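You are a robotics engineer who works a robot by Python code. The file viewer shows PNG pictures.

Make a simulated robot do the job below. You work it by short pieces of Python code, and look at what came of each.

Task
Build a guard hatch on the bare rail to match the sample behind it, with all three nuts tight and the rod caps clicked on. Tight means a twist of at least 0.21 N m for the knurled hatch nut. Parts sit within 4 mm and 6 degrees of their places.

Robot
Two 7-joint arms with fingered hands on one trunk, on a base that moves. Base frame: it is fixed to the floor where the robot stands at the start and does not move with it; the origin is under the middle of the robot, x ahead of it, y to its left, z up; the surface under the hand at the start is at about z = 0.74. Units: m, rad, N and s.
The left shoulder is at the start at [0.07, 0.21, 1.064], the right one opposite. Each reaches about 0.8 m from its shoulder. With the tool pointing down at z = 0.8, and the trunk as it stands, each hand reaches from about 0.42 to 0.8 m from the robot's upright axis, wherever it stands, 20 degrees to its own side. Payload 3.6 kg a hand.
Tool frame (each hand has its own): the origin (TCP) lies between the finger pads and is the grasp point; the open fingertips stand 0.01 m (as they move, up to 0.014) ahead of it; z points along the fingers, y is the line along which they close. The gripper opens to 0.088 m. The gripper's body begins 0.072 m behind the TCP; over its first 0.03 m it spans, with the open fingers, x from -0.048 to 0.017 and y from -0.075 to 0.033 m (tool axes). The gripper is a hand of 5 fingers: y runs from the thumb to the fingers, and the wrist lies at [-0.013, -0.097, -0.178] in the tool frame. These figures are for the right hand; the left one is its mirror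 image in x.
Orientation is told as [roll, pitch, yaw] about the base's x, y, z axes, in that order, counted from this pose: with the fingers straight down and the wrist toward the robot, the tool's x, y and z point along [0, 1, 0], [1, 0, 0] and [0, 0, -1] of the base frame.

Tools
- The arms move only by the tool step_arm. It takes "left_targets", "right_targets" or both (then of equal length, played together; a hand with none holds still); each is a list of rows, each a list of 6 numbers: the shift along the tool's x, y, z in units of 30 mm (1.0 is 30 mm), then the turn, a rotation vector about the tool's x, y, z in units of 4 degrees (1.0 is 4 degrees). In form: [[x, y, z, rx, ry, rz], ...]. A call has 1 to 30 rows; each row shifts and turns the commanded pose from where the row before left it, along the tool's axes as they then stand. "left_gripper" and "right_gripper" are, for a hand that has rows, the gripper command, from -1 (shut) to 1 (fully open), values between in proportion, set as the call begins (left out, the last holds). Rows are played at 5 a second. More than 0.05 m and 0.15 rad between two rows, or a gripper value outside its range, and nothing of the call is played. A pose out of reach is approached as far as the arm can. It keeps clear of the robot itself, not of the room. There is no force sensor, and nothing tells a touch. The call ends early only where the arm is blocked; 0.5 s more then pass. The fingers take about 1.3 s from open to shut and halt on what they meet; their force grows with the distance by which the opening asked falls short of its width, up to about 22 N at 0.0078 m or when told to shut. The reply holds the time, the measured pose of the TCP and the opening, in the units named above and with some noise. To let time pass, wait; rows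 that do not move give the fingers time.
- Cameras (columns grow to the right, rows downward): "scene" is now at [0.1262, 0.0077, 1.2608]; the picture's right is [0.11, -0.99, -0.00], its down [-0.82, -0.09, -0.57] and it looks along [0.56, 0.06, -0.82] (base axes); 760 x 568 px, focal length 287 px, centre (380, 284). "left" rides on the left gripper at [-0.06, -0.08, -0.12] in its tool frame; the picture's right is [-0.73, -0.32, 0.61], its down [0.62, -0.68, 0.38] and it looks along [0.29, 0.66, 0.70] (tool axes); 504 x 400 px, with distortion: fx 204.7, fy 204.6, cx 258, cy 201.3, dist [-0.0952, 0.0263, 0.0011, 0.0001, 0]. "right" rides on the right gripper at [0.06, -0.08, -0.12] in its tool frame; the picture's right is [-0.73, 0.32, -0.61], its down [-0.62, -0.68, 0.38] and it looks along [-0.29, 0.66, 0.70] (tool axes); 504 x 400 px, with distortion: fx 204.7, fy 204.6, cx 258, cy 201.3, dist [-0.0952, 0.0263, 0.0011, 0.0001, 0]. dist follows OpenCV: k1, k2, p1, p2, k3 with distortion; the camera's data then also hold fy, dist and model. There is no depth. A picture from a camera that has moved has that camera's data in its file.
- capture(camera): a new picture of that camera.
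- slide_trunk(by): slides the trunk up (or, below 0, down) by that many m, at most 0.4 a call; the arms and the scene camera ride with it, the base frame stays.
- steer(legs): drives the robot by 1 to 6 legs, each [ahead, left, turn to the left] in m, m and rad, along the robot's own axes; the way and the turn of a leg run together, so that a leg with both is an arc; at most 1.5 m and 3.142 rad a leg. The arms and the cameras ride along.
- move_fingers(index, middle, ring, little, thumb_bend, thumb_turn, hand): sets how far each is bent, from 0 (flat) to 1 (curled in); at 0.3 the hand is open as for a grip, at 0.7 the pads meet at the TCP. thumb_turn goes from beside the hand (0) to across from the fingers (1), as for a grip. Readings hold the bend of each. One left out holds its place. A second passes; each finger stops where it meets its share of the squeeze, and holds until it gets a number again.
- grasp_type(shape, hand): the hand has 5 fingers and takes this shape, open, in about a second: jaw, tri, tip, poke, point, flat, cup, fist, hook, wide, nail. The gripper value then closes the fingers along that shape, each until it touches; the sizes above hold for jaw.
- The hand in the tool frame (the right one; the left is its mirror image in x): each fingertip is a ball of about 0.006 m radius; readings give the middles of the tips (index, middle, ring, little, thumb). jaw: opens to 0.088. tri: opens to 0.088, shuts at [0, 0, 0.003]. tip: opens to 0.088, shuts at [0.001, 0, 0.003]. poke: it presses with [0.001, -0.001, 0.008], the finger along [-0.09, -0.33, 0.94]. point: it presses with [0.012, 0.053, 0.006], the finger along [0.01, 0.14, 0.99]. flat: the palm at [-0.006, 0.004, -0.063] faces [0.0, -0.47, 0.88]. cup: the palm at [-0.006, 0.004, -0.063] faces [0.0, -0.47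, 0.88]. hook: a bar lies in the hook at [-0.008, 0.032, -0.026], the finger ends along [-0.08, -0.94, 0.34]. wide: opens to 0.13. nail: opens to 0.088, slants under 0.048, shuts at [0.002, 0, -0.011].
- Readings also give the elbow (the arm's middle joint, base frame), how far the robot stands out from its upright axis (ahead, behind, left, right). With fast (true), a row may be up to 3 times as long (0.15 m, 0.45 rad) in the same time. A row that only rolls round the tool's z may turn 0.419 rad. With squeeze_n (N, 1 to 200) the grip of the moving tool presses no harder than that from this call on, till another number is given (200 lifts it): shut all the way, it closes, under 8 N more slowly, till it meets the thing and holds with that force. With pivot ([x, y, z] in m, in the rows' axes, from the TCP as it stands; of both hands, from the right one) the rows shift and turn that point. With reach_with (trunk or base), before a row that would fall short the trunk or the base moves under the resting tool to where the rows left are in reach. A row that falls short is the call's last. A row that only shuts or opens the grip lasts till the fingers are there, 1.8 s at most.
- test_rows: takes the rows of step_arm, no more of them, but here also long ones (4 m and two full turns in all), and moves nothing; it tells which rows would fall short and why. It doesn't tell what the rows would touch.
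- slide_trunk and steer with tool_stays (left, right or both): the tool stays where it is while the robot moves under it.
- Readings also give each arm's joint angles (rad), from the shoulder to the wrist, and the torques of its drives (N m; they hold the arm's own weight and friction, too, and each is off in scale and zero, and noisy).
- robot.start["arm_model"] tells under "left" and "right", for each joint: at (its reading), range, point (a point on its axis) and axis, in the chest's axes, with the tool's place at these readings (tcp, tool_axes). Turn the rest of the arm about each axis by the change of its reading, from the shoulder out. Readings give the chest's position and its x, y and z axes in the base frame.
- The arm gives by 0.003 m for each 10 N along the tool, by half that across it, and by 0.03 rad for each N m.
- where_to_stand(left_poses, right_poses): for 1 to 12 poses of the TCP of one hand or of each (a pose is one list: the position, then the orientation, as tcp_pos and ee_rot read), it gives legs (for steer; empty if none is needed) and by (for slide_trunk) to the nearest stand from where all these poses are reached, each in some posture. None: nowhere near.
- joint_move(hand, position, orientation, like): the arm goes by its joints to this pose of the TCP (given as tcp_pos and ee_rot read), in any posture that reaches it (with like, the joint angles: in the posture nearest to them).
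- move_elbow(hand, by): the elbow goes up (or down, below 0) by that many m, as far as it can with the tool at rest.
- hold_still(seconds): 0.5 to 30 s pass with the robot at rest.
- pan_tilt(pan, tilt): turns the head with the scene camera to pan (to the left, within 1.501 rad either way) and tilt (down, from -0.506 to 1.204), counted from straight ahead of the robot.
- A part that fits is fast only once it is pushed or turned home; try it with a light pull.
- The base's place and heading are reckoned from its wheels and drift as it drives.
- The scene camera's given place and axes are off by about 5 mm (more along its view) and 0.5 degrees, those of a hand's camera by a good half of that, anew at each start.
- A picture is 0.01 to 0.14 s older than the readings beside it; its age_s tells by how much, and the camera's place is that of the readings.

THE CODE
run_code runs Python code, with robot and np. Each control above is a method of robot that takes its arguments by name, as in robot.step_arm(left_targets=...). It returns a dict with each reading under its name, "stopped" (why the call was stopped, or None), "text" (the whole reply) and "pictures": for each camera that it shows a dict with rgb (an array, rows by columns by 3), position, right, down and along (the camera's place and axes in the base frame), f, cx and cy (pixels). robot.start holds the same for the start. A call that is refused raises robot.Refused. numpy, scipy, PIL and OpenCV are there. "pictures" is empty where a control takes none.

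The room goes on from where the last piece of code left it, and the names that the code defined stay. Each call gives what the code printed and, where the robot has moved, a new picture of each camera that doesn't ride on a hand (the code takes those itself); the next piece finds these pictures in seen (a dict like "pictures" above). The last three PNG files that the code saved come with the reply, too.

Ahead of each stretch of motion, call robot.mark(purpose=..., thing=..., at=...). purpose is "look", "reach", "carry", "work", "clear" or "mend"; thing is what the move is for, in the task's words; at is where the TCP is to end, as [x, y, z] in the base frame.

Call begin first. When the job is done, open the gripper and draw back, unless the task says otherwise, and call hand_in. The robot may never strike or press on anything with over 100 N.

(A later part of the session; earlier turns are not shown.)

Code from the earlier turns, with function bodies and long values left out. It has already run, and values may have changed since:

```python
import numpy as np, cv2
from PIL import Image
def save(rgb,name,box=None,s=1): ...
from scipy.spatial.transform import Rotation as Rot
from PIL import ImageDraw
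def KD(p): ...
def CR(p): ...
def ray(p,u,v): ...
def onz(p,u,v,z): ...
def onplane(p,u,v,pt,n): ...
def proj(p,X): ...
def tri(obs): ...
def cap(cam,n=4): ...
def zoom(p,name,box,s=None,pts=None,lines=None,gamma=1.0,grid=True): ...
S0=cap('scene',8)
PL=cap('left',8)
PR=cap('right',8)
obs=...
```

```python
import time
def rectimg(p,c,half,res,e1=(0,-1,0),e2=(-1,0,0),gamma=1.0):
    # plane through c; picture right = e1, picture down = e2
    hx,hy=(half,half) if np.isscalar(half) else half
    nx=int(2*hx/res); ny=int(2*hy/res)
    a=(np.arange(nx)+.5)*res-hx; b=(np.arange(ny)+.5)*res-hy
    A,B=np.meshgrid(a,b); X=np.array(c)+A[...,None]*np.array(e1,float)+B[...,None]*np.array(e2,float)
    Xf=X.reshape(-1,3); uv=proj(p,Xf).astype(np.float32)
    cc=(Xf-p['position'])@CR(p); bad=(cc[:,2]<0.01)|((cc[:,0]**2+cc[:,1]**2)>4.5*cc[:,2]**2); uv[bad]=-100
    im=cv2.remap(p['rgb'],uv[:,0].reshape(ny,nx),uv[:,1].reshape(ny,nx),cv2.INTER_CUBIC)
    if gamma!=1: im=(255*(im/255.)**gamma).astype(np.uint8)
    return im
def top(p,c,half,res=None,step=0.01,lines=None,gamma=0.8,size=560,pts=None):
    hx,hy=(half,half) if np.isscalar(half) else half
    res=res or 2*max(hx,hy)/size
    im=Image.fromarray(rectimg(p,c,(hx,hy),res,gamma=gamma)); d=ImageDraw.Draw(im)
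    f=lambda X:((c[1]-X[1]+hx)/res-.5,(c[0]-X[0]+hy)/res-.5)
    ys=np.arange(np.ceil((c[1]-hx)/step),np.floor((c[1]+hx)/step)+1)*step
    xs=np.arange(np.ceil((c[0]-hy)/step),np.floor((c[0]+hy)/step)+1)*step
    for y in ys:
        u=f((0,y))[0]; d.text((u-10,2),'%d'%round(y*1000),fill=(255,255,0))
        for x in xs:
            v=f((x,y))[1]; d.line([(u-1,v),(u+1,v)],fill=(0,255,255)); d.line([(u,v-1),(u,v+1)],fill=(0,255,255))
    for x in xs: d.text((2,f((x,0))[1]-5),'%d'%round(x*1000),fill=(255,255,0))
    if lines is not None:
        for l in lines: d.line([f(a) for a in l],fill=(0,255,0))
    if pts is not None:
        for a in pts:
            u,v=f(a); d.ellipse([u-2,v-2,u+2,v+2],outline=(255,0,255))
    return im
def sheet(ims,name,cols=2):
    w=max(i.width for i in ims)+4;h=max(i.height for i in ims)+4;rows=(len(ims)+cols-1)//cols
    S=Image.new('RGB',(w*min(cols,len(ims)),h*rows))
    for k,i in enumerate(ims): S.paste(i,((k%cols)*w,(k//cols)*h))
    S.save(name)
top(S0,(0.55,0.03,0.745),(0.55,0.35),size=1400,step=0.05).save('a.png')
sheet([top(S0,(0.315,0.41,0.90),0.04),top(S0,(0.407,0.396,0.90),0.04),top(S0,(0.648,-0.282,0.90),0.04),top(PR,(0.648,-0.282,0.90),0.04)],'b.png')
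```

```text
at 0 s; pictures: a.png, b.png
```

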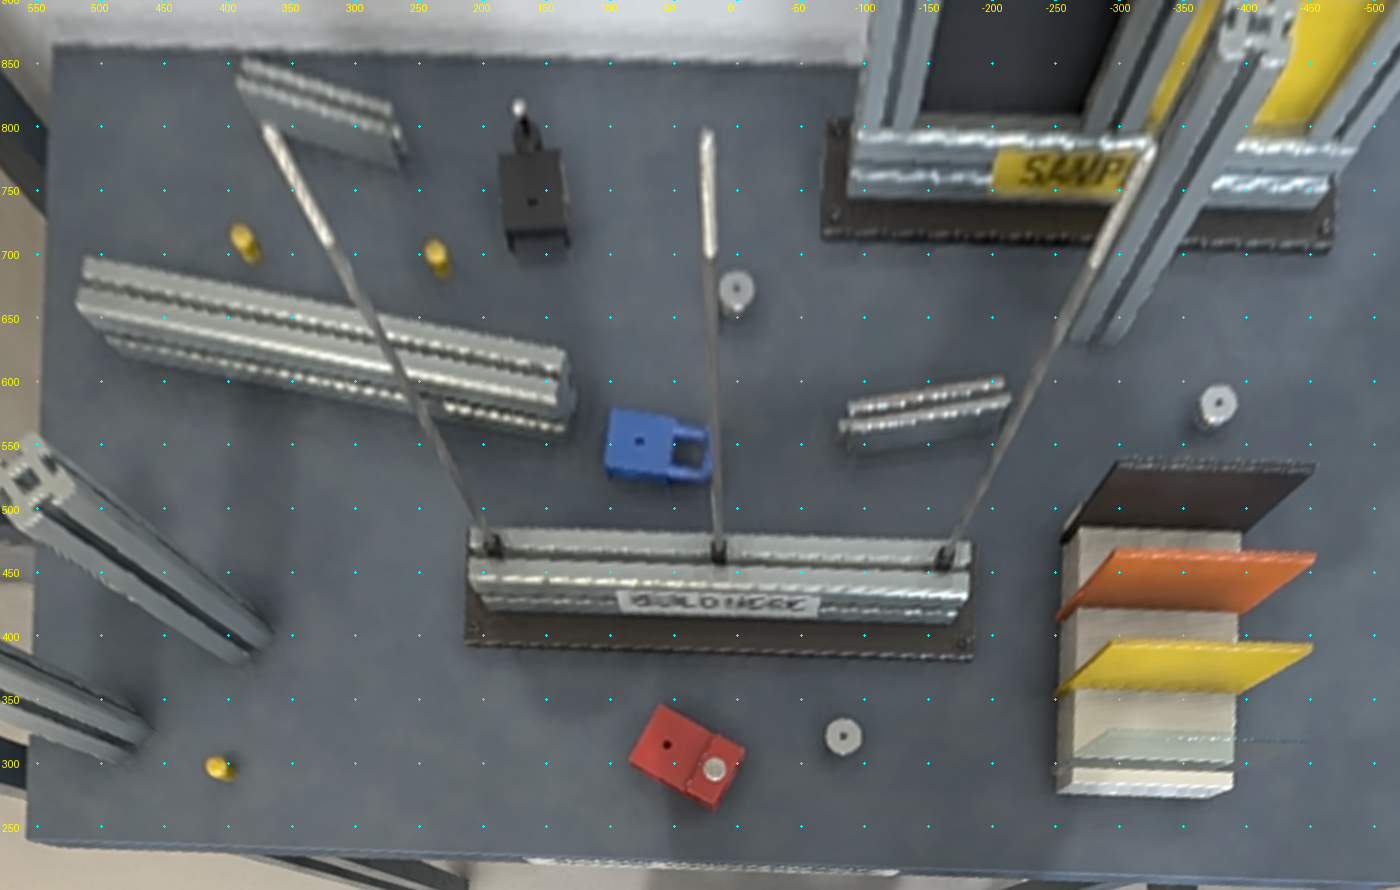

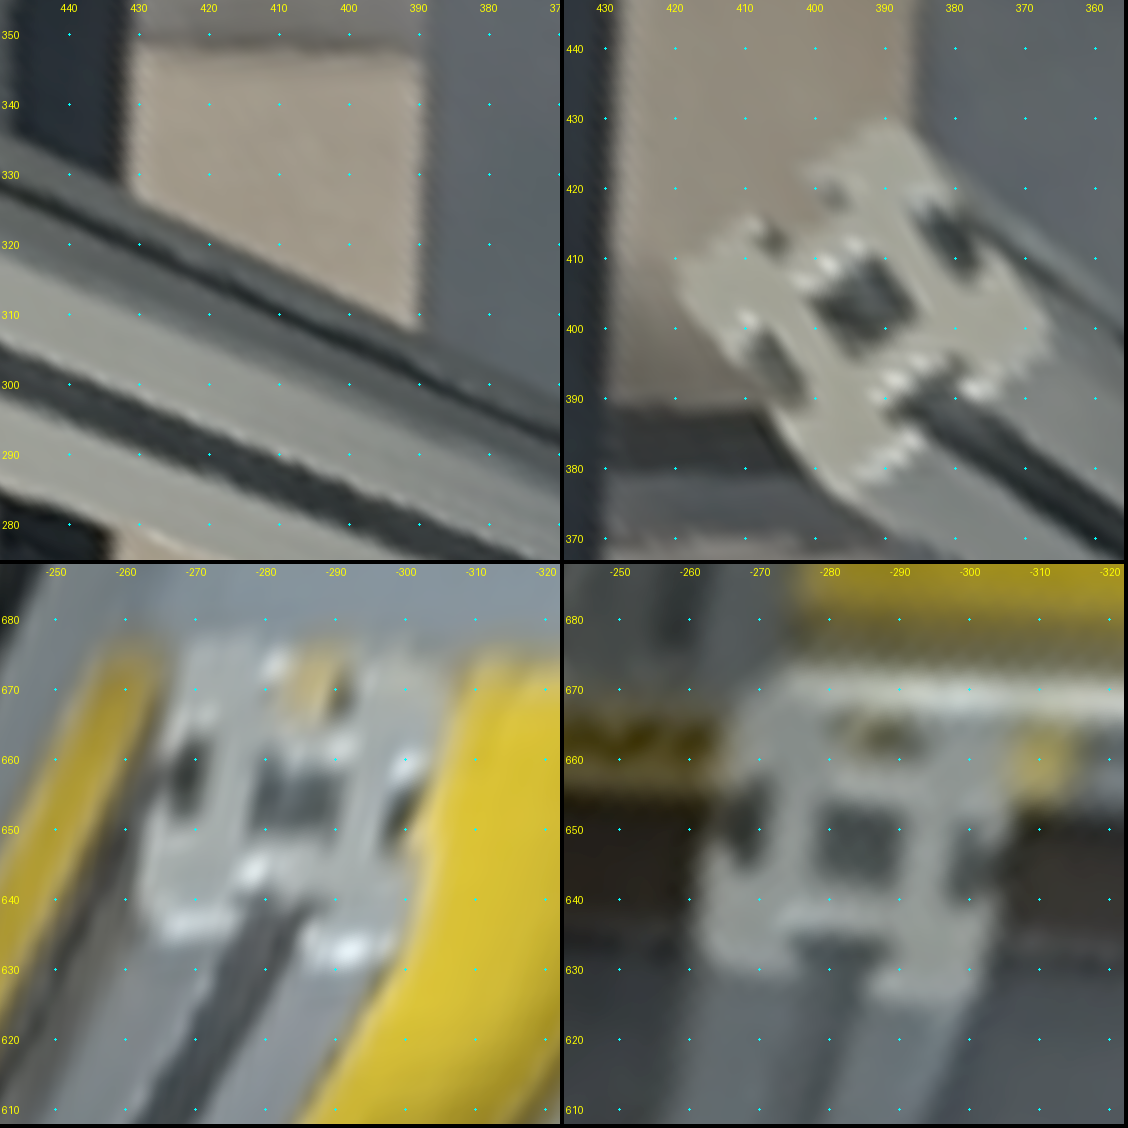

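```python
from scipy.optimize import least_squares
AM=robot.start['arm_model']
R00=np.array([[0,1,0],[1,0,0],[0,0,-1.]]).T
def eul2R(e): return Rot.from_euler('xyz',e).as_matrix()@R00
def R2eul(R): return Rot.from_matrix(R@R00.T).as_euler('xyz')
def rv(v): return Rot.from_rotvec(v).as_matrix()
def Rz(d): return rv([0,0,np.radians(d)])
def Ry(d): return rv([0,np.radians(d),0])
def Rx(d): return rv([np.radians(d),0,0])
def rod_(a,t):
    K=np.array([[0,-a[2],a[1]],[a[2],0,-a[0]],[-a[1],a[0],0]]); return np.eye(3)+np.sin(t)*K+(1-np.cos(t))*K@K
MM={h:dict(at=np.array(AM[h]['at']),pt=np.array(AM[h]['point']),ax=np.array(AM[h]['axis'])/np.linalg.norm(AM[h]['axis'],axis=1)[:,None],tcp=np.array(AM[h]['tcp']),Rt=np.array(AM[h]['tool_axes']).T,rng=np.array(AM[h]['range'])) for h in AM}
def fk(h,q,chest=(0.0024,0,1.0628),full=False):
    m=MM[h];R=np.eye(3);t=np.array(chest,float);pts=[];axs=[]
    for i in range(7):
        pts.append(R@m['pt'][i]+t);axs.append(R@m['ax'][i])
        Ri=rod_(m['ax'][i],q[i]-m['at'][i]); t=t+R@(m['pt'][i]-Ri@m['pt'][i]); R=R@Ri
    p=R@m['tcp']+t; Rt=R@m['Rt']
    return (p,Rt,np.array(pts),np.array(axs)) if full else (p,Rt)
def ik(h,p,R,q0,chest=(0.0024,0,1.0628),marg=0.03,it=60):
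    m=MM[h];q=np.array(q0,float);lo=m['rng'][:,0]+marg;hi=m['rng'][:,1]-marg
    q=np.clip(q,lo,hi)
    for k in range(it):
        P_,R_,pts,axs=fk(h,q,chest,True)
        e=np.r_[p-P_,0.3*Rot.from_matrix(R@R_.T).as_rotvec()]
        if np.linalg.norm(e)<2e-4: break
        J=np.vstack([np.cross(axs,P_-pts).T,0.3*axs.T])
        free=np.ones(7,bool)
        for _ in range(3):
            Jf=J*free; dq=Jf.T@np.linalg.solve(Jf@Jf.T+1e-4*np.eye(6),e)
            b=((q<=lo+1e-9)&(dq<0))|((q>=hi-1e-9)&(dq>0))
            if not b.any(): break
            free&=~b
        dq*=min(1,0.4/max(1e-9,np.abs(dq).max())); q=np.clip(q+dq,lo,hi)
    return q,np.linalg.norm(e)
rs=np.random.RandomState(0)
def ikall(h,p,R,chest=(0.0024,0,1.0628),n=12):
    m=MM[h];out=[]
    seeds=[m['at']]+[m['rng'][:,0]+rs.rand(7)*(m['rng'][:,1]-m['rng'][:,0]) for i in range(n)]
    for s in seeds:
        q,e=ik(h,np.array(p),R,s,chest)
        if e<1e-3: out.append(q)
    return out
def margin(h,q): return np.minimum(q-MM[h]['rng'][:,0],MM[h]['rng'][:,1]-q).min()
for h in ('left','right'):
    p,R,pts,axs=fk(h,MM[h]['at'],full=True);print(p,R2eul(R));print(pts); 
    p,R,pts,axs=fk(h,np.zeros(7),full=True);print('zero',p,R);print(pts);print(axs)
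```

```text
[0.5351 0.2224 1.2404] [-0.0002 -0.0039  0.0006]
[[0.07   0.1425 1.0631]
 [0.07   0.2104 1.0631]
 [0.1031 0.2612 1.1323]
 [0.2015 0.36   1.2982]
 [0.28   0.3341 1.35  ]
 [0.4375 0.235  1.4178]
 [0.4708 0.235  1.374 ]]
zero [0.0424 0.1977 0.2648] [[ 0.0003  0.8001 -0.5999]
 [ 1.     -0.0003  0.0001]
 [-0.0001 -0.5999 -0.8001]]
[[0.07   0.1425 1.0631]
 [0.07   0.2104 1.0631]
 [0.0702 0.2103 0.9711]
 [0.0999 0.2103 0.7564]
 [0.071  0.2103 0.6632]
 [0.0715 0.2103 0.4652]
 [0.0717 0.2103 0.4102]]
[[ 0.     -1.      0.0001]
 [ 1.     -0.0001  0.0024]
 [-0.0023  0.0002  1.    ]
 [-0.0002 -1.      0.0001]
 [-0.0024  0.0001  1.    ]
 [-0.0002 -1.      0.0001]
 [-0.0024  0.0001  1.    ]]
[ 0.497  -0.2697  1.2628] [-0.     -0.0035  0.0001]
[[ 0.07   -0.1422  1.0631]
 [ 0.07   -0.2102  1.0631]
 [ 0.0889 -0.265   1.1345]
 [ 0.1567 -0.3771  1.3072]
 [ 0.2346 -0.3608  1.3637]
 [ 0.3995 -0.2823  1.4403]
 [ 0.4327 -0.2823  1.3965]]
zero [ 0.0422 -0.1978  0.2647] [[ 0.      0.8    -0.6   ]
 [ 1.     -0.0002 -0.0002]
 [-0.0003 -0.6    -0.8   ]]
[[ 0.07   -0.1422  1.0631]
 [ 0.07   -0.2102  1.0631]
 [ 0.0701 -0.2103  0.9711]
 [ 0.0997 -0.2103  0.7564]
 [ 0.0709 -0.2103  0.6632]
 [ 0.0714 -0.2103  0.4651]
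 [ 0.0715 -0.2103  0.4101]]
[[ 0.     -1.      0.0001]
 [-1.     -0.     -0.0023]
 [ 0.0022 -0.0002 -1.    ]
 [-0.     -1.      0.0002]
 [ 0.0023 -0.0002 -1.    ]
 [-0.0001 -1.      0.0002]
 [ 0.0023 -0.0002 -1.    ]]
at 0 s; pictures: none, as the robot has not moved
```

```python
for cam in ('scene','left','right'):
    rr=[robot.capture(camera=cam) for i in range(6)]
    ps=[r['pictures'][cam] for r in rr]
    print(cam,list(rr[0].keys())); print(np.array([np.r_[p['position'],p['along'],p['right']] for p in ps]))
print(onz(S0,80.9,281.5,0.9))
sheet([top(S0,(0.323,0.485,0.90),0.04),top(S0,(0.404,0.393,0.90),0.04),top(PL,(0.404,0.393,0.90),0.04)],'b.png')
import inspect
print([a for a in dir(robot) if not a.startswith('_')])
```

```text
scene ['stopped', 'text', 'taken', 'pictures']
[[ 0.1262  0.0077  1.2608  0.5627  0.0608 -0.8244  0.1069 -0.9943 -0.0004]
 [ 0.1262  0.0077  1.2608  0.5627  0.0608 -0.8244  0.1069 -0.9943 -0.0004]
 [ 0.1262  0.0077  1.2608  0.5627  0.0608 -0.8244  0.1069 -0.9943 -0.0004]
 [ 0.1262  0.0077  1.2608  0.5627  0.0608 -0.8244  0.1069 -0.9943 -0.0004]
 [ 0.1262  0.0077  1.2608  0.5627  0.0608 -0.8244  0.1069 -0.9943 -0.0004]
 [ 0.1262  0.0077  1.2608  0.5627  0.0608 -0.8244  0.1069 -0.9943 -0.0004]]
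left ['stopped', 'text', 'taken', 'pictures']
[[ 0.4589  0.1628  1.3583  0.656   0.2903 -0.6967 -0.323  -0.7264 -0.6067]
 [ 0.4589  0.1628  1.3583  0.656   0.2903 -0.6967 -0.323  -0.7264 -0.6067]
 [ 0.4589  0.1628  1.3583  0.656   0.2903 -0.6967 -0.323  -0.7264 -0.6067]
 [ 0.4589  0.1628  1.3583  0.656   0.2903 -0.6967 -0.323  -0.7264 -0.6067]
 [ 0.4589  0.1628  1.3583  0.656   0.2903 -0.6967 -0.323  -0.7264 -0.6067]
 [ 0.4589  0.1628  1.3583  0.656   0.2903 -0.6967 -0.323  -0.7264 -0.6067]]
right ['stopped', 'text', 'taken', 'pictures']
[[ 0.4212 -0.2097  1.3837  0.6561 -0.2897 -0.6967  0.3237 -0.726   0.6067]
 [ 0.4212 -0.2097  1.3837  0.6561 -0.2897 -0.6967  0.3237 -0.726   0.6067]
 [ 0.4212 -0.2097  1.3837  0.6561 -0.2897 -0.6967  0.3237 -0.726   0.6067]
 [ 0.4212 -0.2097  1.3837  0.6561 -0.2897 -0.6967  0.3237 -0.726   0.6067]
 [ 0.4212 -0.2097  1.3837  0.6561 -0.2897 -0.6967  0.3237 -0.726   0.6067]
 [ 0.4212 -0.2097  1.3837  0.6561 -0.2897 -0.6967  0.3237 -0.726   0.6067]]
[0.3282 0.4908 0.9   ]
['Refused', 'start']
at 0 s; pictures: b.png
```

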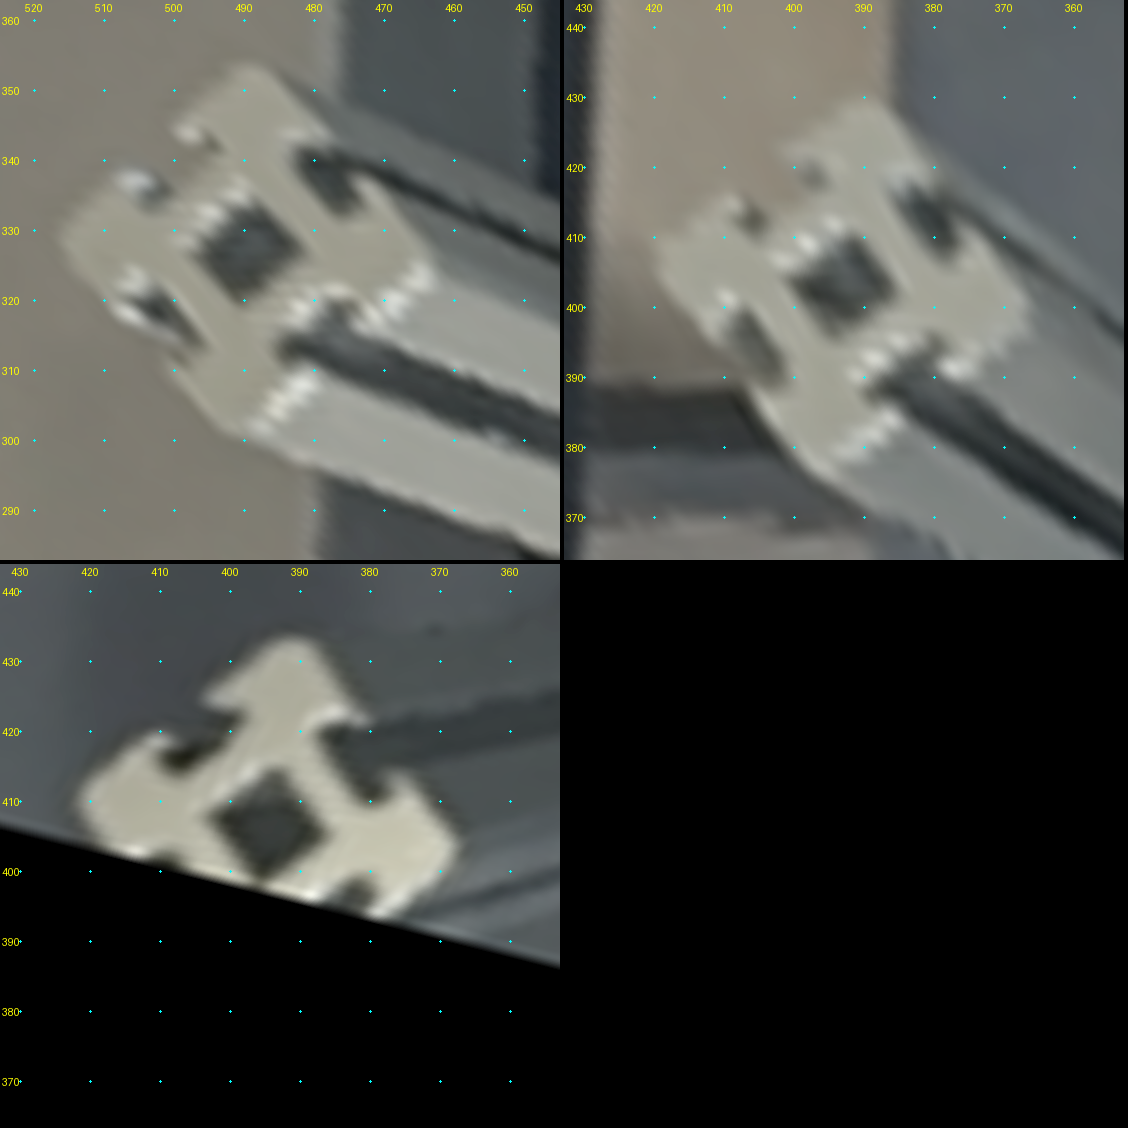

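```python
from scipy.spatial.transform import Slerp
# nominal camera mounts
Mir=np.diag([-1,1,1.])
RcL=R00.T@CR(PL); RcR=R00.T@CR(PR)
RcL2=Mir@RcR@np.diag([-1,1,1.])
RcL=Rot.from_matrix([RcL,RcL2]).mean().as_matrix(); RcR=Mir@RcL@np.diag([-1,1,1.])
MNT={'left':(np.array([-0.06,-0.08,-0.12]),RcL),'right':(np.array([0.06,-0.08,-0.12]),RcR)}
def tcp_of(h,p):
    t,Rc=MNT[h]; pos=p.get('pos0',p['position']); Rw=p['R0'] if 'R0' in p else CR(p)
    R=Rw@Rc.T; return np.array(pos)-R@t,R
def now(h): return tcp_of(h,robot.capture(camera=h)['pictures'][h])
CMD={h:now(h) for h in ('left','right')}
print(CMD)
LOG=[]; LAST=[robot.start]
def path(p0,R0,wps,v=0.035,w=0.11,blend=0.04,ease=True,nmin=1):
    P_=[np.array(p0,float)]+[np.array(a[0],float) for a in wps]; R_=[R0]+[a[1] for a in wps]
    cost=[max(np.linalg.norm(P_[i+1]-P_[i])/v,Rot.from_matrix(R_[i].T@R_[i+1]).magnitude()/w,1e-6) for i in range(len(wps))]
    T=np.r_[0,np.cumsum(cost)]; sl=Slerp(T,Rot.from_matrix(R_)); P_=np.array(P_)
    def pos(t):
        # corners rounded with a parabola
        for i in range(1,len(T)-1):
            b=min(blend/v,0.45*cost[i-1],0.45*cost[i])
            if abs(t-T[i])<b:
                A=P_[i]+(P_[i-1]-P_[i])*b/cost[i-1];B=P_[i]+(P_[i+1]-P_[i])*b/cost[i];s=(t-T[i]+b)/(2*b)
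                return (1-s)**2*A+2*s*(1-s)*P_[i]+s*s*B
        return np.array([np.interp(t,T,P_[:,k]) for k in range(3)])
    n=max(nmin,int(np.ceil(T[-1]+(1.2 if ease and T[-1]>1.5 else 0))))
    wt=np.ones(n)
    if ease and n>=3: wt[0]=0.5; wt[-1]=0.35
    if ease and n>=6: wt[-2]=0.8
    ts=np.clip(np.cumsum(wt)/wt.sum()*T[-1],0,T[-1])
    return [(pos(t),sl([t])[0].as_matrix()) for t in ts]
def torows(p,R,poses):
    rows=[]
    for p1,R1 in poses:
        rows.append([float(a) for a in np.r_[R.T@(p1-p)/0.03,Rot.from_matrix(R.T@R1).as_rotvec()/np.radians(4)]]); p,R=p1,R1
    return rows
def report(h,r):
    p,R=now(h); c=CMD[h]
    LOG.append((h,r[h+'_tcp_pos'],r[h+'_ee_rot'],p,R,c,r[h+'_joint angles'],r[h+'_joint torques'],r['chest position']))
    print(h,'t=%.1f'%r['time_s'],'stop:',r['stopped'],'p',p,'err mm',np.round((p-c[0])*1000,1),'rot err deg',np.round(np.degrees(Rot.from_matrix(R@c[1].T).as_rotvec()),2),'w',r[h+'_width'],'bend',r[h+'_bend'])
    print('    q',r[h+'_joint angles'],'tau',r[h+'_joint torques'],'elbow',r[h+'_elbow'],'chest z',r['chest position'][2])
def play(h,poses,grip=None,quiet=False,**kw):
    r=None
    for i in range(0,len(poses),30):
        ch=poses[i:i+30]; a={h+'_targets':torows(*CMD[h],ch)}
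        if grip is not None: a[h+'_gripper']=float(grip)
        r=robot.step_arm(**a,**kw); CMD[h]=ch[-1]; LAST[0]=r
        if r['stopped']: print('STOPPED',r['text']); break
    if not quiet: report(h,r)
    return r
def move(h,wps,grip=None,v=0.035,w=0.11,blend=0.04,ease=True,nmin=1,**kw):
    return play(h,path(*CMD[h],wps,v,w,blend,ease,nmin),grip,**kw)
def hold(h,grip,n=1,**kw): return play(h,[CMD[h]]*n,grip,**kw)
def test(h,wps,start=None,full=False):
    r=robot.test_rows(**{h+'_targets':torows(*(start or CMD[h]),[(np.array(a,float),b) for a,b in wps])}); print(r['text']); return r
def gw(w): return float(np.clip(2*w/0.088-1,-1,1))
def ori(h,yaw,tilt=0,pitch=0):
    # tilt: hand body leans to its outer side; pitch: fingers lean ahead
    s=1 if h=='left' else -1
    return Rz(yaw)@Ry(-pitch)@Rx(-s*tilt)@R00
print(ori('left',0,40))
Rg=ori('left',42,40); Rp=ori('left',-2,40)
test('left',[((0.33,0.49,1.0),Rg),((0.328,0.49,0.885),Rg),((0.328,0.49,1.0),Rg),((0.38,0.3,1.19),Rp),((0.431,0.016,1.19),Rp),((0.431,0.016,0.93),Rp)])
```

```text
{'left': (array([0.5389, 0.2228, 1.2383]), array([[-0.0004,  1.    ,  0.0001],
       [ 1.    ,  0.0004, -0.    ],
       [-0.    ,  0.0001, -1.    ]])), 'right': (array([ 0.5012, -0.2697,  1.2637]), array([[-0.0004,  1.    , -0.0001],
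       [ 1.    ,  0.0004, -0.    ],
       [-0.    , -0.0001, -1.    ]]))}
[[ 0.      1.      0.    ]
 [ 0.766   0.     -0.6428]
 [-0.6428  0.     -0.766 ]]
every row is in reach
left fingertips at the last pose, as now bent (base frame): [[0.478, 0.009, 0.933], [0.479, 0.019, 0.923], [0.48, 0.031, 0.917], [0.479, 0.052, 0.92], [0.379, 0.016, 0.931]]
at 0 s; pictures: scene
```

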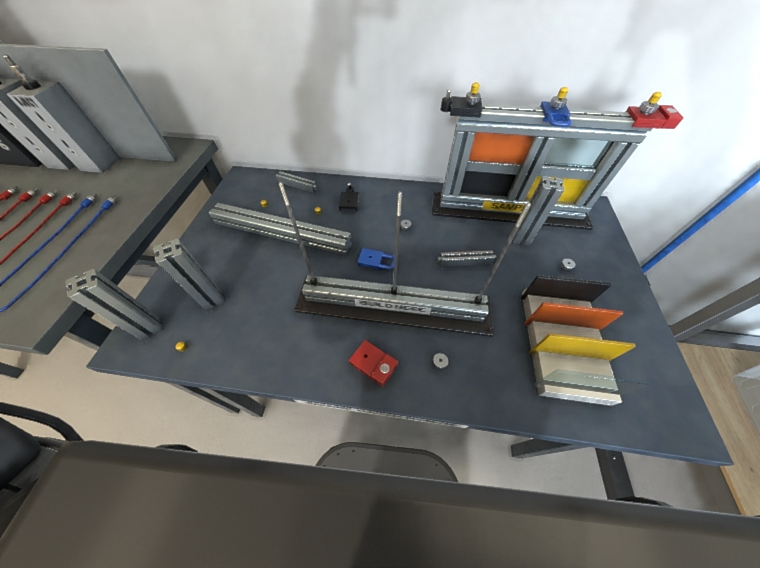

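```python
robot.mark(purpose='reach',thing='first post',at=[0.328,0.49,0.885])
r=move('left',[((0.328,0.49,0.975),Rg)],grip=gw(0.07))
print(r['text'])
L1=cap('left'); S1=cap('scene')
save(L1['rgb'],'a.png',None,2.5)
```

```text
left t=4.3 stop: None p [0.3269 0.4883 0.9755] err mm [-1.1 -1.7  0.5] rot err deg [-0.11 -0.31  0.25] w 0.0716 bend [0.38, 0.38, 0.38, 0.4, 0.38, 0.98]
    q [1.299, 2.344, -1.34, 2.201, 1.888, -0.576, 0.766] tau [-1.53, 3.4, 6.09, -1.44, 0.15, 0.52, -0.01] elbow [-0.1159, 0.4531, 1.122] chest z 1.0652
time_s: 4.3
left_tcp_pos: [0.3269, 0.4888, 0.9749]
left_ee_rot: [-0.701, -0.002, 0.735]
left_width: 0.0716
left_shape: jaw
left_bend: [0.38, 0.38, 0.38, 0.4, 0.38, 0.98]
left_fingertips: [[-0.0052, 0.041, 0.0032], [0.0087, 0.0408, 0.0033], [0.0232, 0.0416, 0.0001], [0.0346, 0.04, -0.0123], [-0.0011, -0.0405, 0.0028]]
left_joint angles: [1.299, 2.344, -1.34, 2.201, 1.888, -0.576, 0.766]
left_joint torques: [-1.53, 3.4, 6.09, -1.44, 0.15, 0.52, -0.01]
left_elbow: [-0.1159, 0.4531, 1.122]
right_tcp_pos: [0.5001, -0.2701, 1.2623]
right_ee_rot: [0.0, 0.0, 0.0]
right_width: 0.0874
right_shape: jaw
right_bend: [0.3, 0.3, 0.3, 0.3, 0.3, 0.97]
right_fingertips: [[0.0053, 0.0497, 0.002], [-0.009, 0.0497, 0.0028], [-0.0229, 0.0498, -0.0004], [-0.0362, 0.0473, -0.0158], [0.0006, -0.0501, 0.0015]]
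right_joint angles: [-0.267, 2.503, 0.757, 1.335, 2.171, -1.37, 0.417]
right_joint torques: [11.19, 6.56, 5.53, -2.11, -0.25, 0.69, 0.07]
right_elbow: [0.1592, -0.3758, 1.3105]
left joints allow a turn about the tool's z of: [1.745, -2.269]
trunk travel left (down, up): [-0.6, 0.34]
robot x, y, heading: [0.0, 0.0007, -0.002]
stands out: [0.564, 0.267, 0.566, 0.453]
chest position: [0.0003, 0.0005, 1.0652]
chest axes: [[1.0, 0.0, -0.0009], [0.0, 1.0, -0.0006], [0.0009, 0.0006, 1.0]]
head pan, tilt: [0.106, 0.967]
at 4 s; pictures: scene, a.png
```

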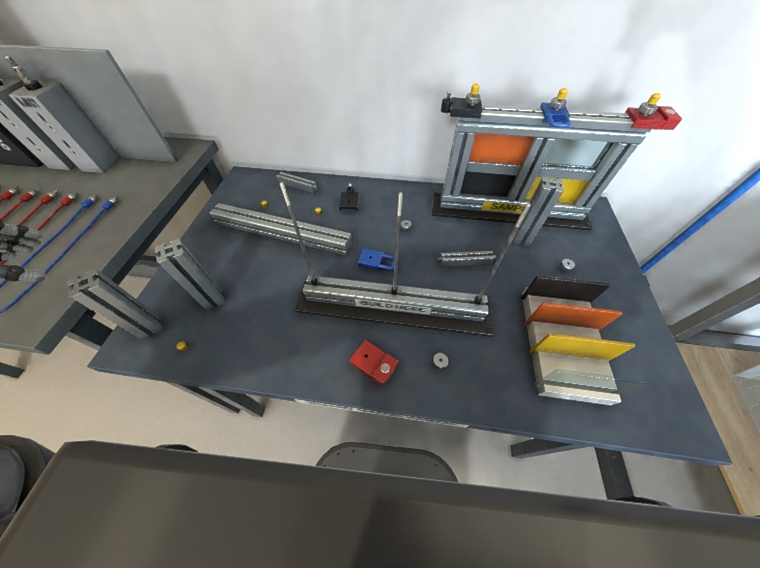

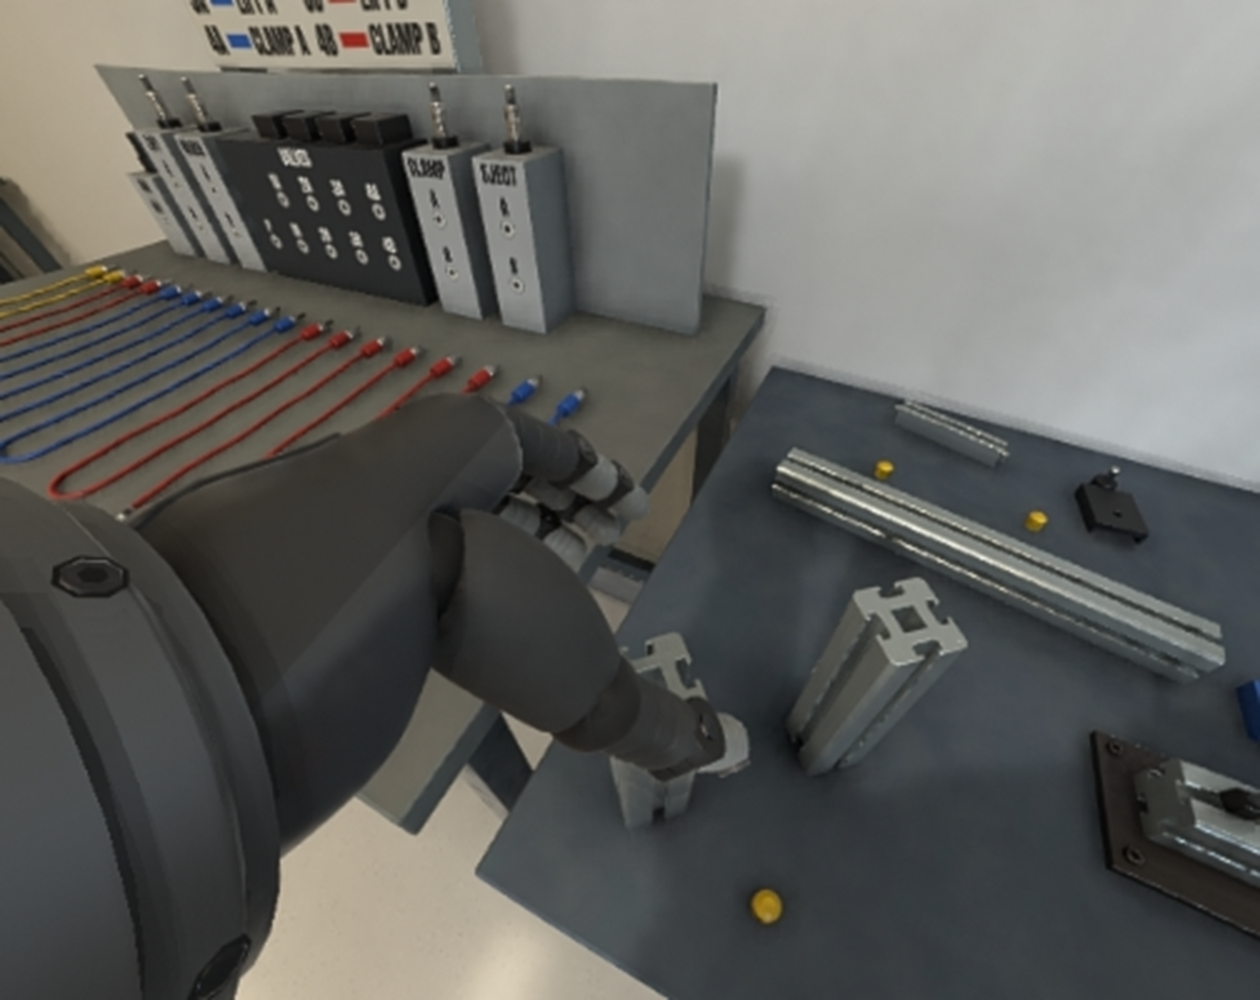

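```python
print(zoom(L1,'a.png',(300,140,504,300)))
print(zoom(L1,'b.png',(180,225,400,385)))
print(zoom(L1,'c.png',(400,260,504,380)))
print(S1['position'],S1['along'])
```

```text
5
5
8
[0.1244 0.0086 1.2622] [ 0.5639  0.0602 -0.8237]
at 4 s; pictures: a.png, b.png, c.png
```

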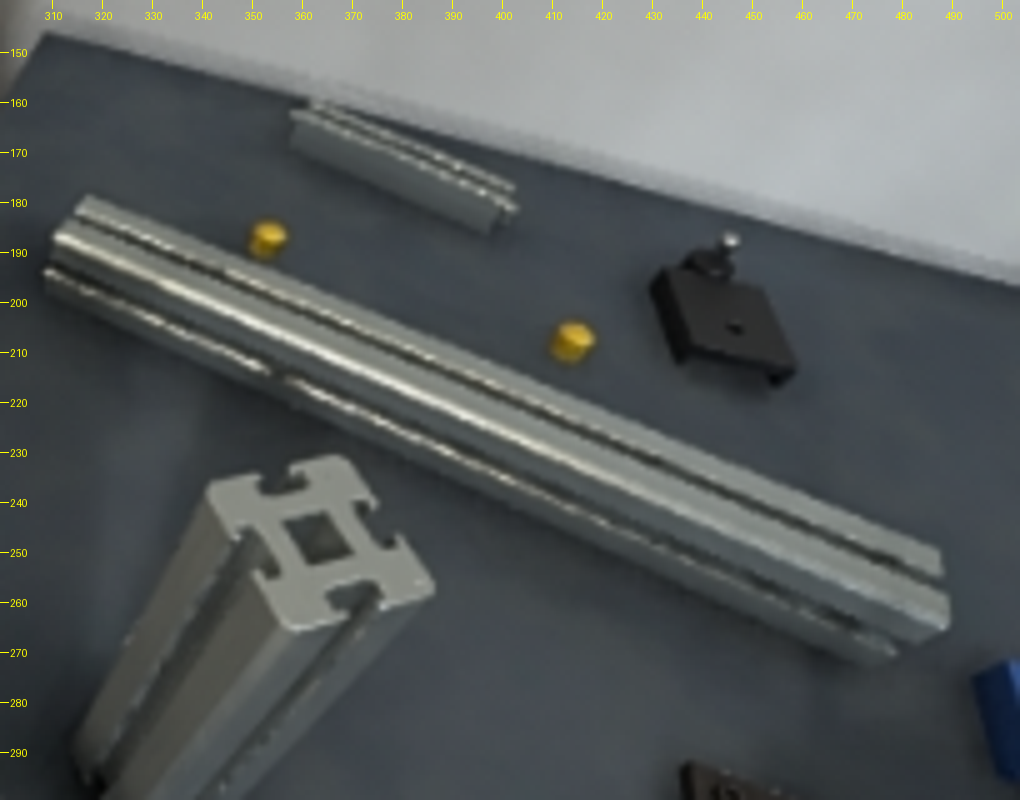

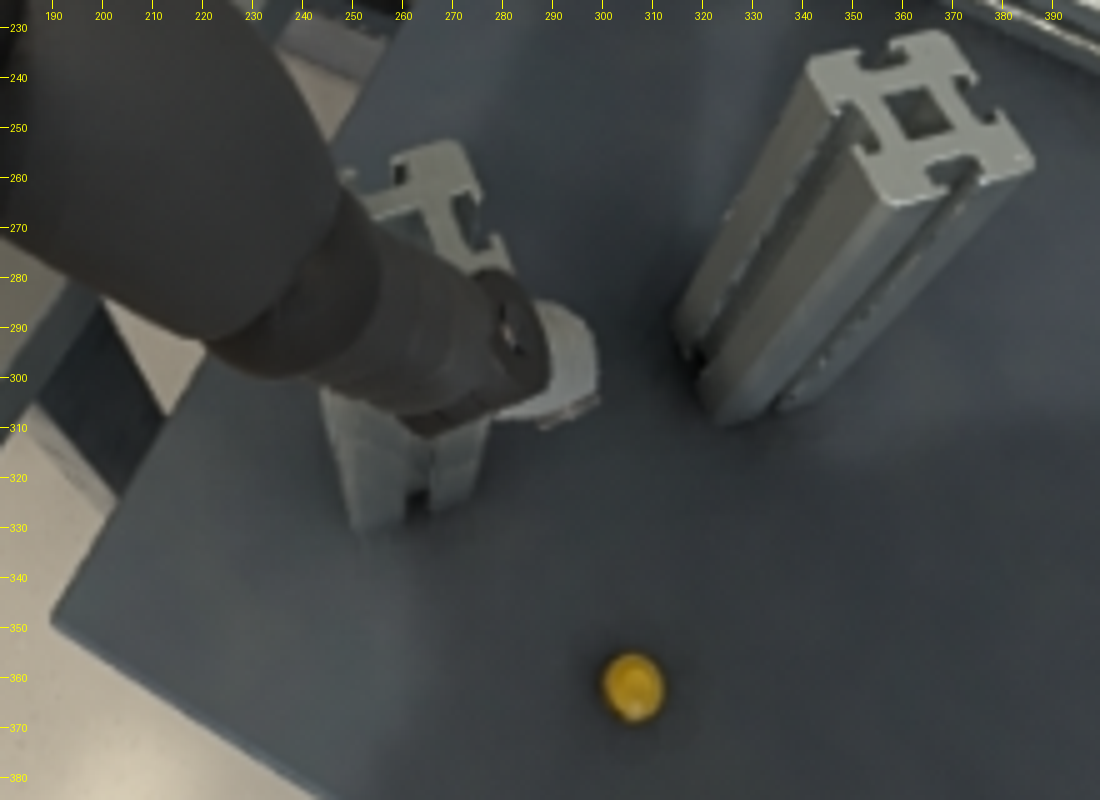

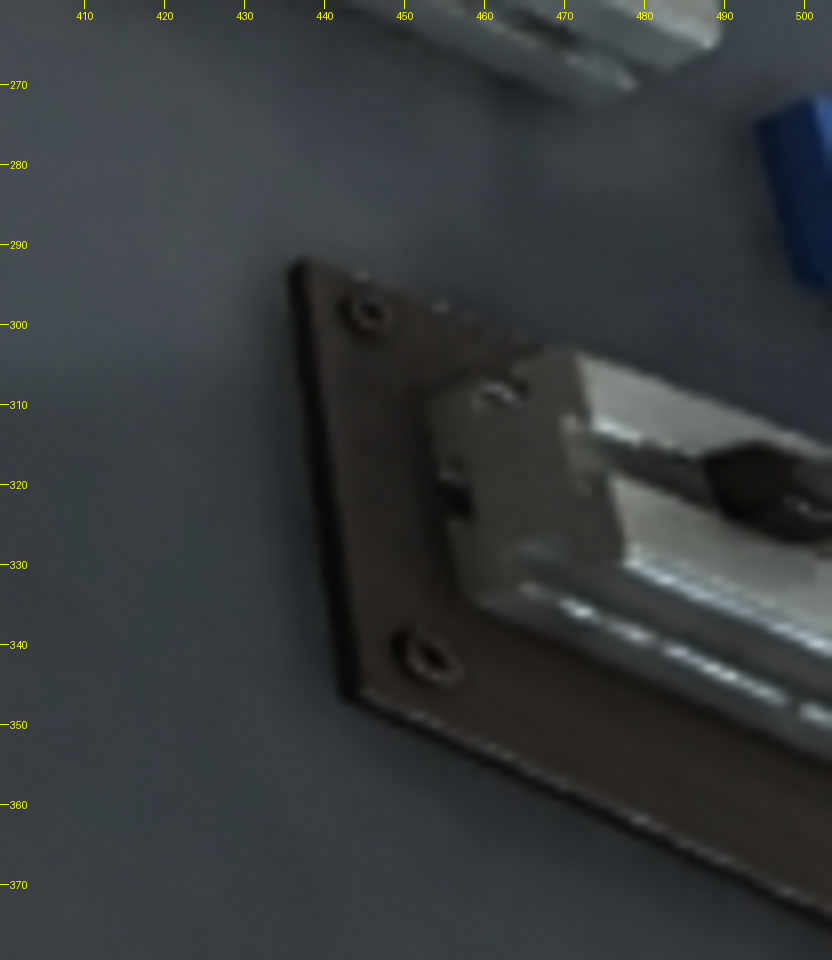

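```python
CAL={c:np.zeros(6) for c in ('scene','left','right')}
PICS=[]
def applycal(p,cal=None):
    c=(cal or CAL)[p['cam']]; R=p['R0']@rv(c[3:]); p['position']=p['pos0']+p['R0']@c[:3]
    p['right'],p['down'],p['along']=R[:,0],R[:,1],R[:,2]; return p
def reg(p,cam):
    if 'R0' not in p: p['cam']=cam; p['pos0']=np.array(p['position'],float); p['R0']=CR(p); PICS.append(p)
    return applycal(p)
_cap=cap
def shot(cam,n=4): return reg(_cap(cam,n),cam)
for p,c in ((S0,'scene'),(S1,'scene'),(PL,'left'),(L1,'left'),(PR,'right')): reg(p,c)
def Z(x0,y0,s): return lambda X,Y:(x0+X/s-.5,y0+Y/s-.5)
obs['black'].append((L1,446.5,204.9)); obs['pin'].append((L1,445.5,187.5)); obs['post2'].append((L1,363.3,247.1))
obs['cap1'].append((L1,414.5,206.5)); obs['cap2'].append((L1,353.5,186.1))
obs['scrL'].append((L1,453.4,341.75)); obs['scrL2']=[(L1,445.75,298.5),(PL,403.5,307.25)]
obs['tFL']=[(L1,308.7,145.7),(S0,232.1,165.5)]; obs['tNL']=[(L1,189.5,348.5),(S0,85.7,366.0)]
obs['cap3']=[(L1,306.3,362.9),(S0,179.3,345.7)]
obs.pop('scapL',None)
SAMEZ=[['scrL','scrR','scrL2'],['rodL','rodR'],['rodLb','rodRb'],['post2','post3'],['nutA','nutB'],['cap1','cap2','cap3'],['tFL','tNL'],['black','blue']]
SAMEXY=[('rodL','rodLb'),('rodR','rodRb')]
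PT={}; SIG={}
def projraw(p,c,X):
    R=p['R0']@rv(c[3:]); cc=(X-p['pos0']-p['R0']@c[:3])@R; K,D=KD(p)
    x=cc[0]/cc[2];y=cc[1]/cc[2];r2=x*x+y*y;k=1+D[0]*r2+D[1]*r2*r2
    return np.array([K[0,0]*(x*k+2*D[2]*x*y+D[3]*(r2+2*x*x))+K[0,2],K[1,1]*(y*k+D[2]*(r2+2*y*y)+2*D[3]*x*y)+K[1,2]])
def BA(verbose=True,sig=0.4):
    names=list(obs); cams=['scene','left','right']
    x0=np.r_[np.concatenate([CAL[c] for c in cams]),np.concatenate([PT[n] if n in PT else tri(obs[n])[0] for n in names])]
    def f(x,det=False):
        cal={c:x[6*i:6*i+6] for i,c in enumerate(cams)}; X={n:x[18+3*i:21+3*i] for i,n in enumerate(names)}; r=[];D={}
        for n in names:
            e=[projraw(p,cal[p['cam']],X[n])-[u,v] for p,u,v in obs[n]]; D[n]=np.array(e); r.append(np.ravel(e)/SIG.get(n,sig))
        for g in SAMEZ:
            z=np.array([X[n][2] for n in g if n in X]); r.append((z-z.mean())/0.0003)
        for a,b in SAMEXY: r.append((X[a]-X[b])[:2]/0.0004)
        r.append(cal['scene']/[.004,.004,.006,.007,.007,.007])
        for c in cams[1:]: r.append(cal[c]/[.002,.002,.003,.004,.004,.004])
        return (cal,X,D) if det else np.concatenate(r)
    s=least_squares(f,x0,x_scale=0.001,loss='soft_l1',f_scale=2)
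    cal,X,D=f(s.x,True); CAL.update(cal); PT.update(X)
    for p in PICS: applycal(p)
    sd=np.sqrt(np.diag(np.linalg.inv(s.jac.T@s.jac)))
    for i,c in enumerate(cams): print(c,np.round(cal[c][:3]*1000,1),np.round(np.degrees(cal[c][3:]),2),'sd',np.round(sd[6*i:6*i+3]*1000,1),np.round(np.degrees(sd[6*i+3:6*i+6]),2))
    if verbose:
        for i,n in enumerate(names): print(n,X[n],'sd',np.round(sd[18+3*i:21+3*i]*1000,1),'res',np.round(np.linalg.norm(D[n],axis=1),1))
BA()
```

```text
scene [-1.3 -0.4 -1.3] [0.09 0.17 0.5 ] sd [1.4 1.5 2. ] [0.11 0.11 0.12]
left [2.3 1.  0.5] [-0.14 -0.05  0.1 ] sd [1.5 1.4 2.1] [0.1  0.12 0.14]
right [ 1.2 -0.3  0.4] [ 0.12 -0.1  -0.09] sd [1.8 1.5 2. ] [0.14 0.12 0.14]
nutA [ 0.6585 -0.0009  0.7613] sd [2.7 1.  2.5] res [0.2 0.1 0. ]
blue [0.5412 0.0742 0.762 ] sd [2.2 0.9 2.1] res [0.1 0.2 0.2]
black [0.7261 0.1546 0.762 ] sd [2.9 1.1 2.1] res [0.2 0.3 0.2 0.1]
pin [0.7737 0.158  0.7797] sd [3.  1.2 2.1] res [0.2 0.1 0.2 0. ]
nutB [ 0.5664 -0.3678  0.7613] sd [2.7 2.  2.5] res [0.2 0.3]
post3 [ 0.6473 -0.2836  0.9044] sd [2.7 1.6 1.8] res [0.1 0.1]
post2 [0.4061 0.3917 0.9044] sd [2.  1.4 1.7] res [0.2 0.2 0.1]
rodL [0.4368 0.1726 1.0254] sd [1.9 0.9 1.8] res [0.2 0.2]
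rodR [ 0.4245 -0.144   1.0255] sd [1.9 1.  1.8] res [0.2 0.2]
scrL [0.4042 0.2028 0.757 ] sd [1.9 0.9 2. ] res [0.  0.3 0.2]
scrR [ 0.3884 -0.1721  0.7569] sd [2.  1.2 2. ] res [0.2 0.1]
rodLb [0.4367 0.1725 0.801 ] sd [1.9 1.  2.2] res [0.2 0.2]
rodRb [ 0.4246 -0.1439  0.801 ] sd [1.9 1.  2.2] res [0.2 0.5]
cap1 [0.6923 0.2309 0.7572] sd [2.7 1.2 2. ] res [0.1 0.2 0.1 0.1]
cap2 [0.7065 0.3809 0.7572] sd [2.9 1.7 2. ] res [0.1 0.2 0.1]
scrL2 [0.4722 0.2001 0.7569] sd [2.1 1.  2. ] res [0.1 0.1]
tFL [0.8753 0.539  0.7447] sd [4.5 2.6 2.4] res [0.2 0.1]
tNL [0.2467 0.5647 0.7447] sd [1.8 2.2 2.4] res [0.1 0.2]
cap3 [0.2969 0.4029 0.7572] sd [1.7 1.5 2. ] res [0. 0.]
at 4 s; pictures: none, as the robot has not moved
```

```python
def sq(c,a,yaw,b=None):
    b=b or a
    R=Rz(yaw); return np.array([np.array(c)+R@np.array([sx*a/2,sy*b/2,0]) for sx,sy in ((1,1),(1,-1),(-1,-1),(-1,1),(1,1))])
c1=onz(S0,80.9,281.5,0.9044); print(c1)
c2=PT['post2']
l1=[sq(c1,0.04,42),sq(c1,0.012,42)]; l2=[sq(c2,0.04,38),sq(c2,0.012,38)]
sheet([top(S0,c1,0.04,lines=l1),top(L1,c1,0.04,lines=l1),top(S0,c2,0.04,lines=l2),top(L1,c2,0.04,lines=l2)],'a.png')
```

```text
[0.3316 0.4891 0.9044]
at 4 s; pictures: a.png
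```

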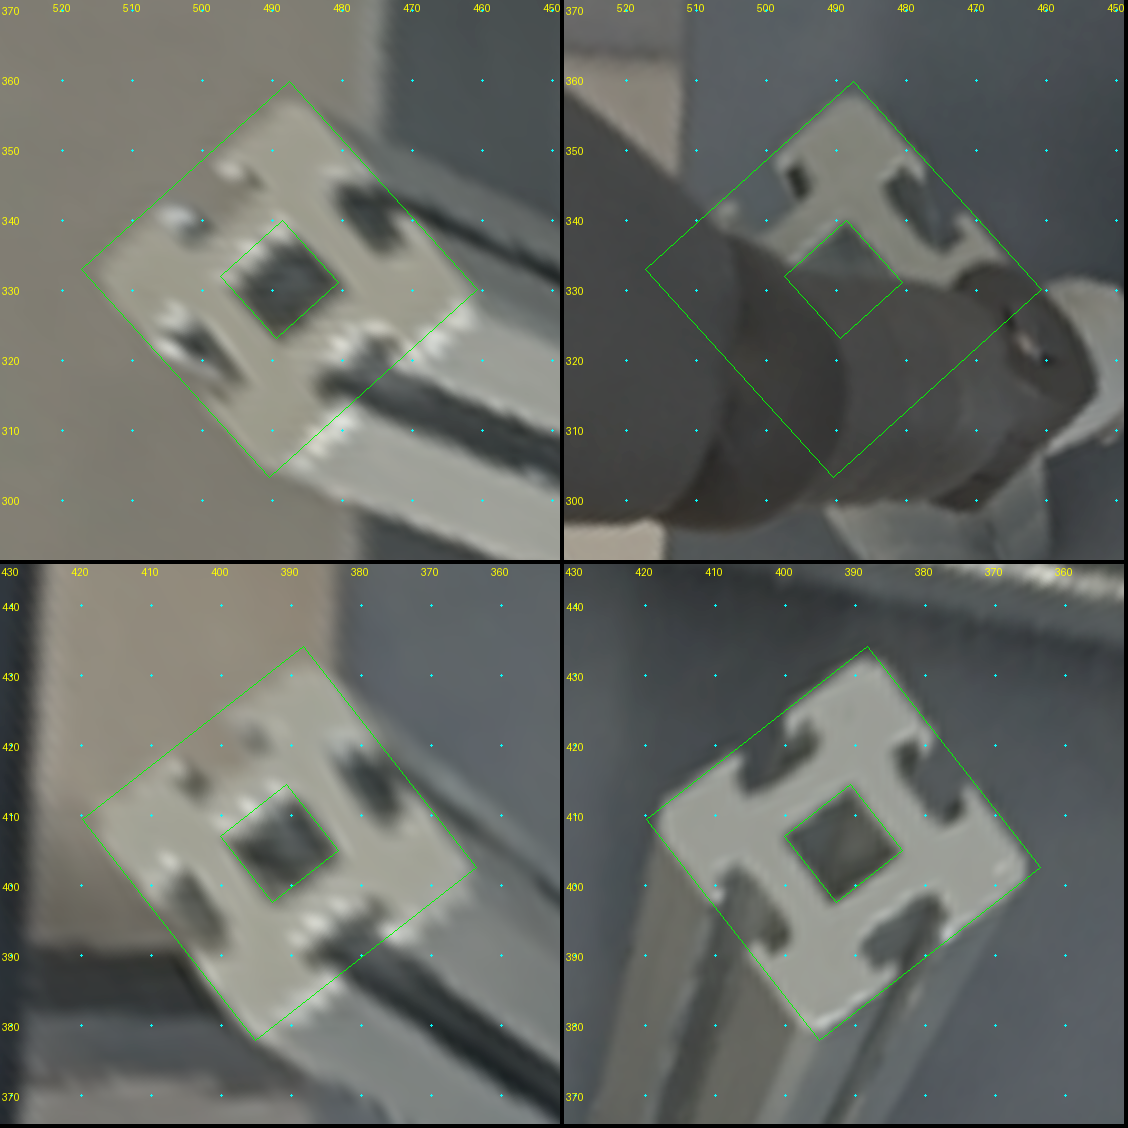

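```python
def err(h):
    p,R=now(h); return p-CMD[h][0], R@CMD[h][1].T
def comp(h,p,R,k=1.0):
    e,E=err(h); return np.array(p)-k*e, rv(-k*Rot.from_matrix(E).as_rotvec())@R
P1=np.array([0.3312,0.4888,0.9044])
r=move('left',[comp('left',P1+[0,0,-0.018],Rg)],v=0.025)
La=shot('left'); Sa=shot('scene')
zoom(La,'a.png',(150,130,400,380))
zoom(Sa,'b.png',(0,220,200,360))
```

```text
left t=5.8 stop: None p [0.3299 0.4895 0.8859] err mm [-2.4 -1.1 -0.1] rot err deg [-0.01 -0.31 -0.19] w 0.0716 bend [0.38, 0.38, 0.38, 0.4, 0.38, 0.98]
    q [1.255, 2.258, -1.621, 2.182, 1.728, -0.307, 0.754] tau [-1.76, 3.47, 5.49, -0.83, 0.03, 0.67, 0.06] elbow [-0.0925, 0.4659, 1.1161] chest z 1.0652
at 6 s; pictures: scene, a.png, b.png
```

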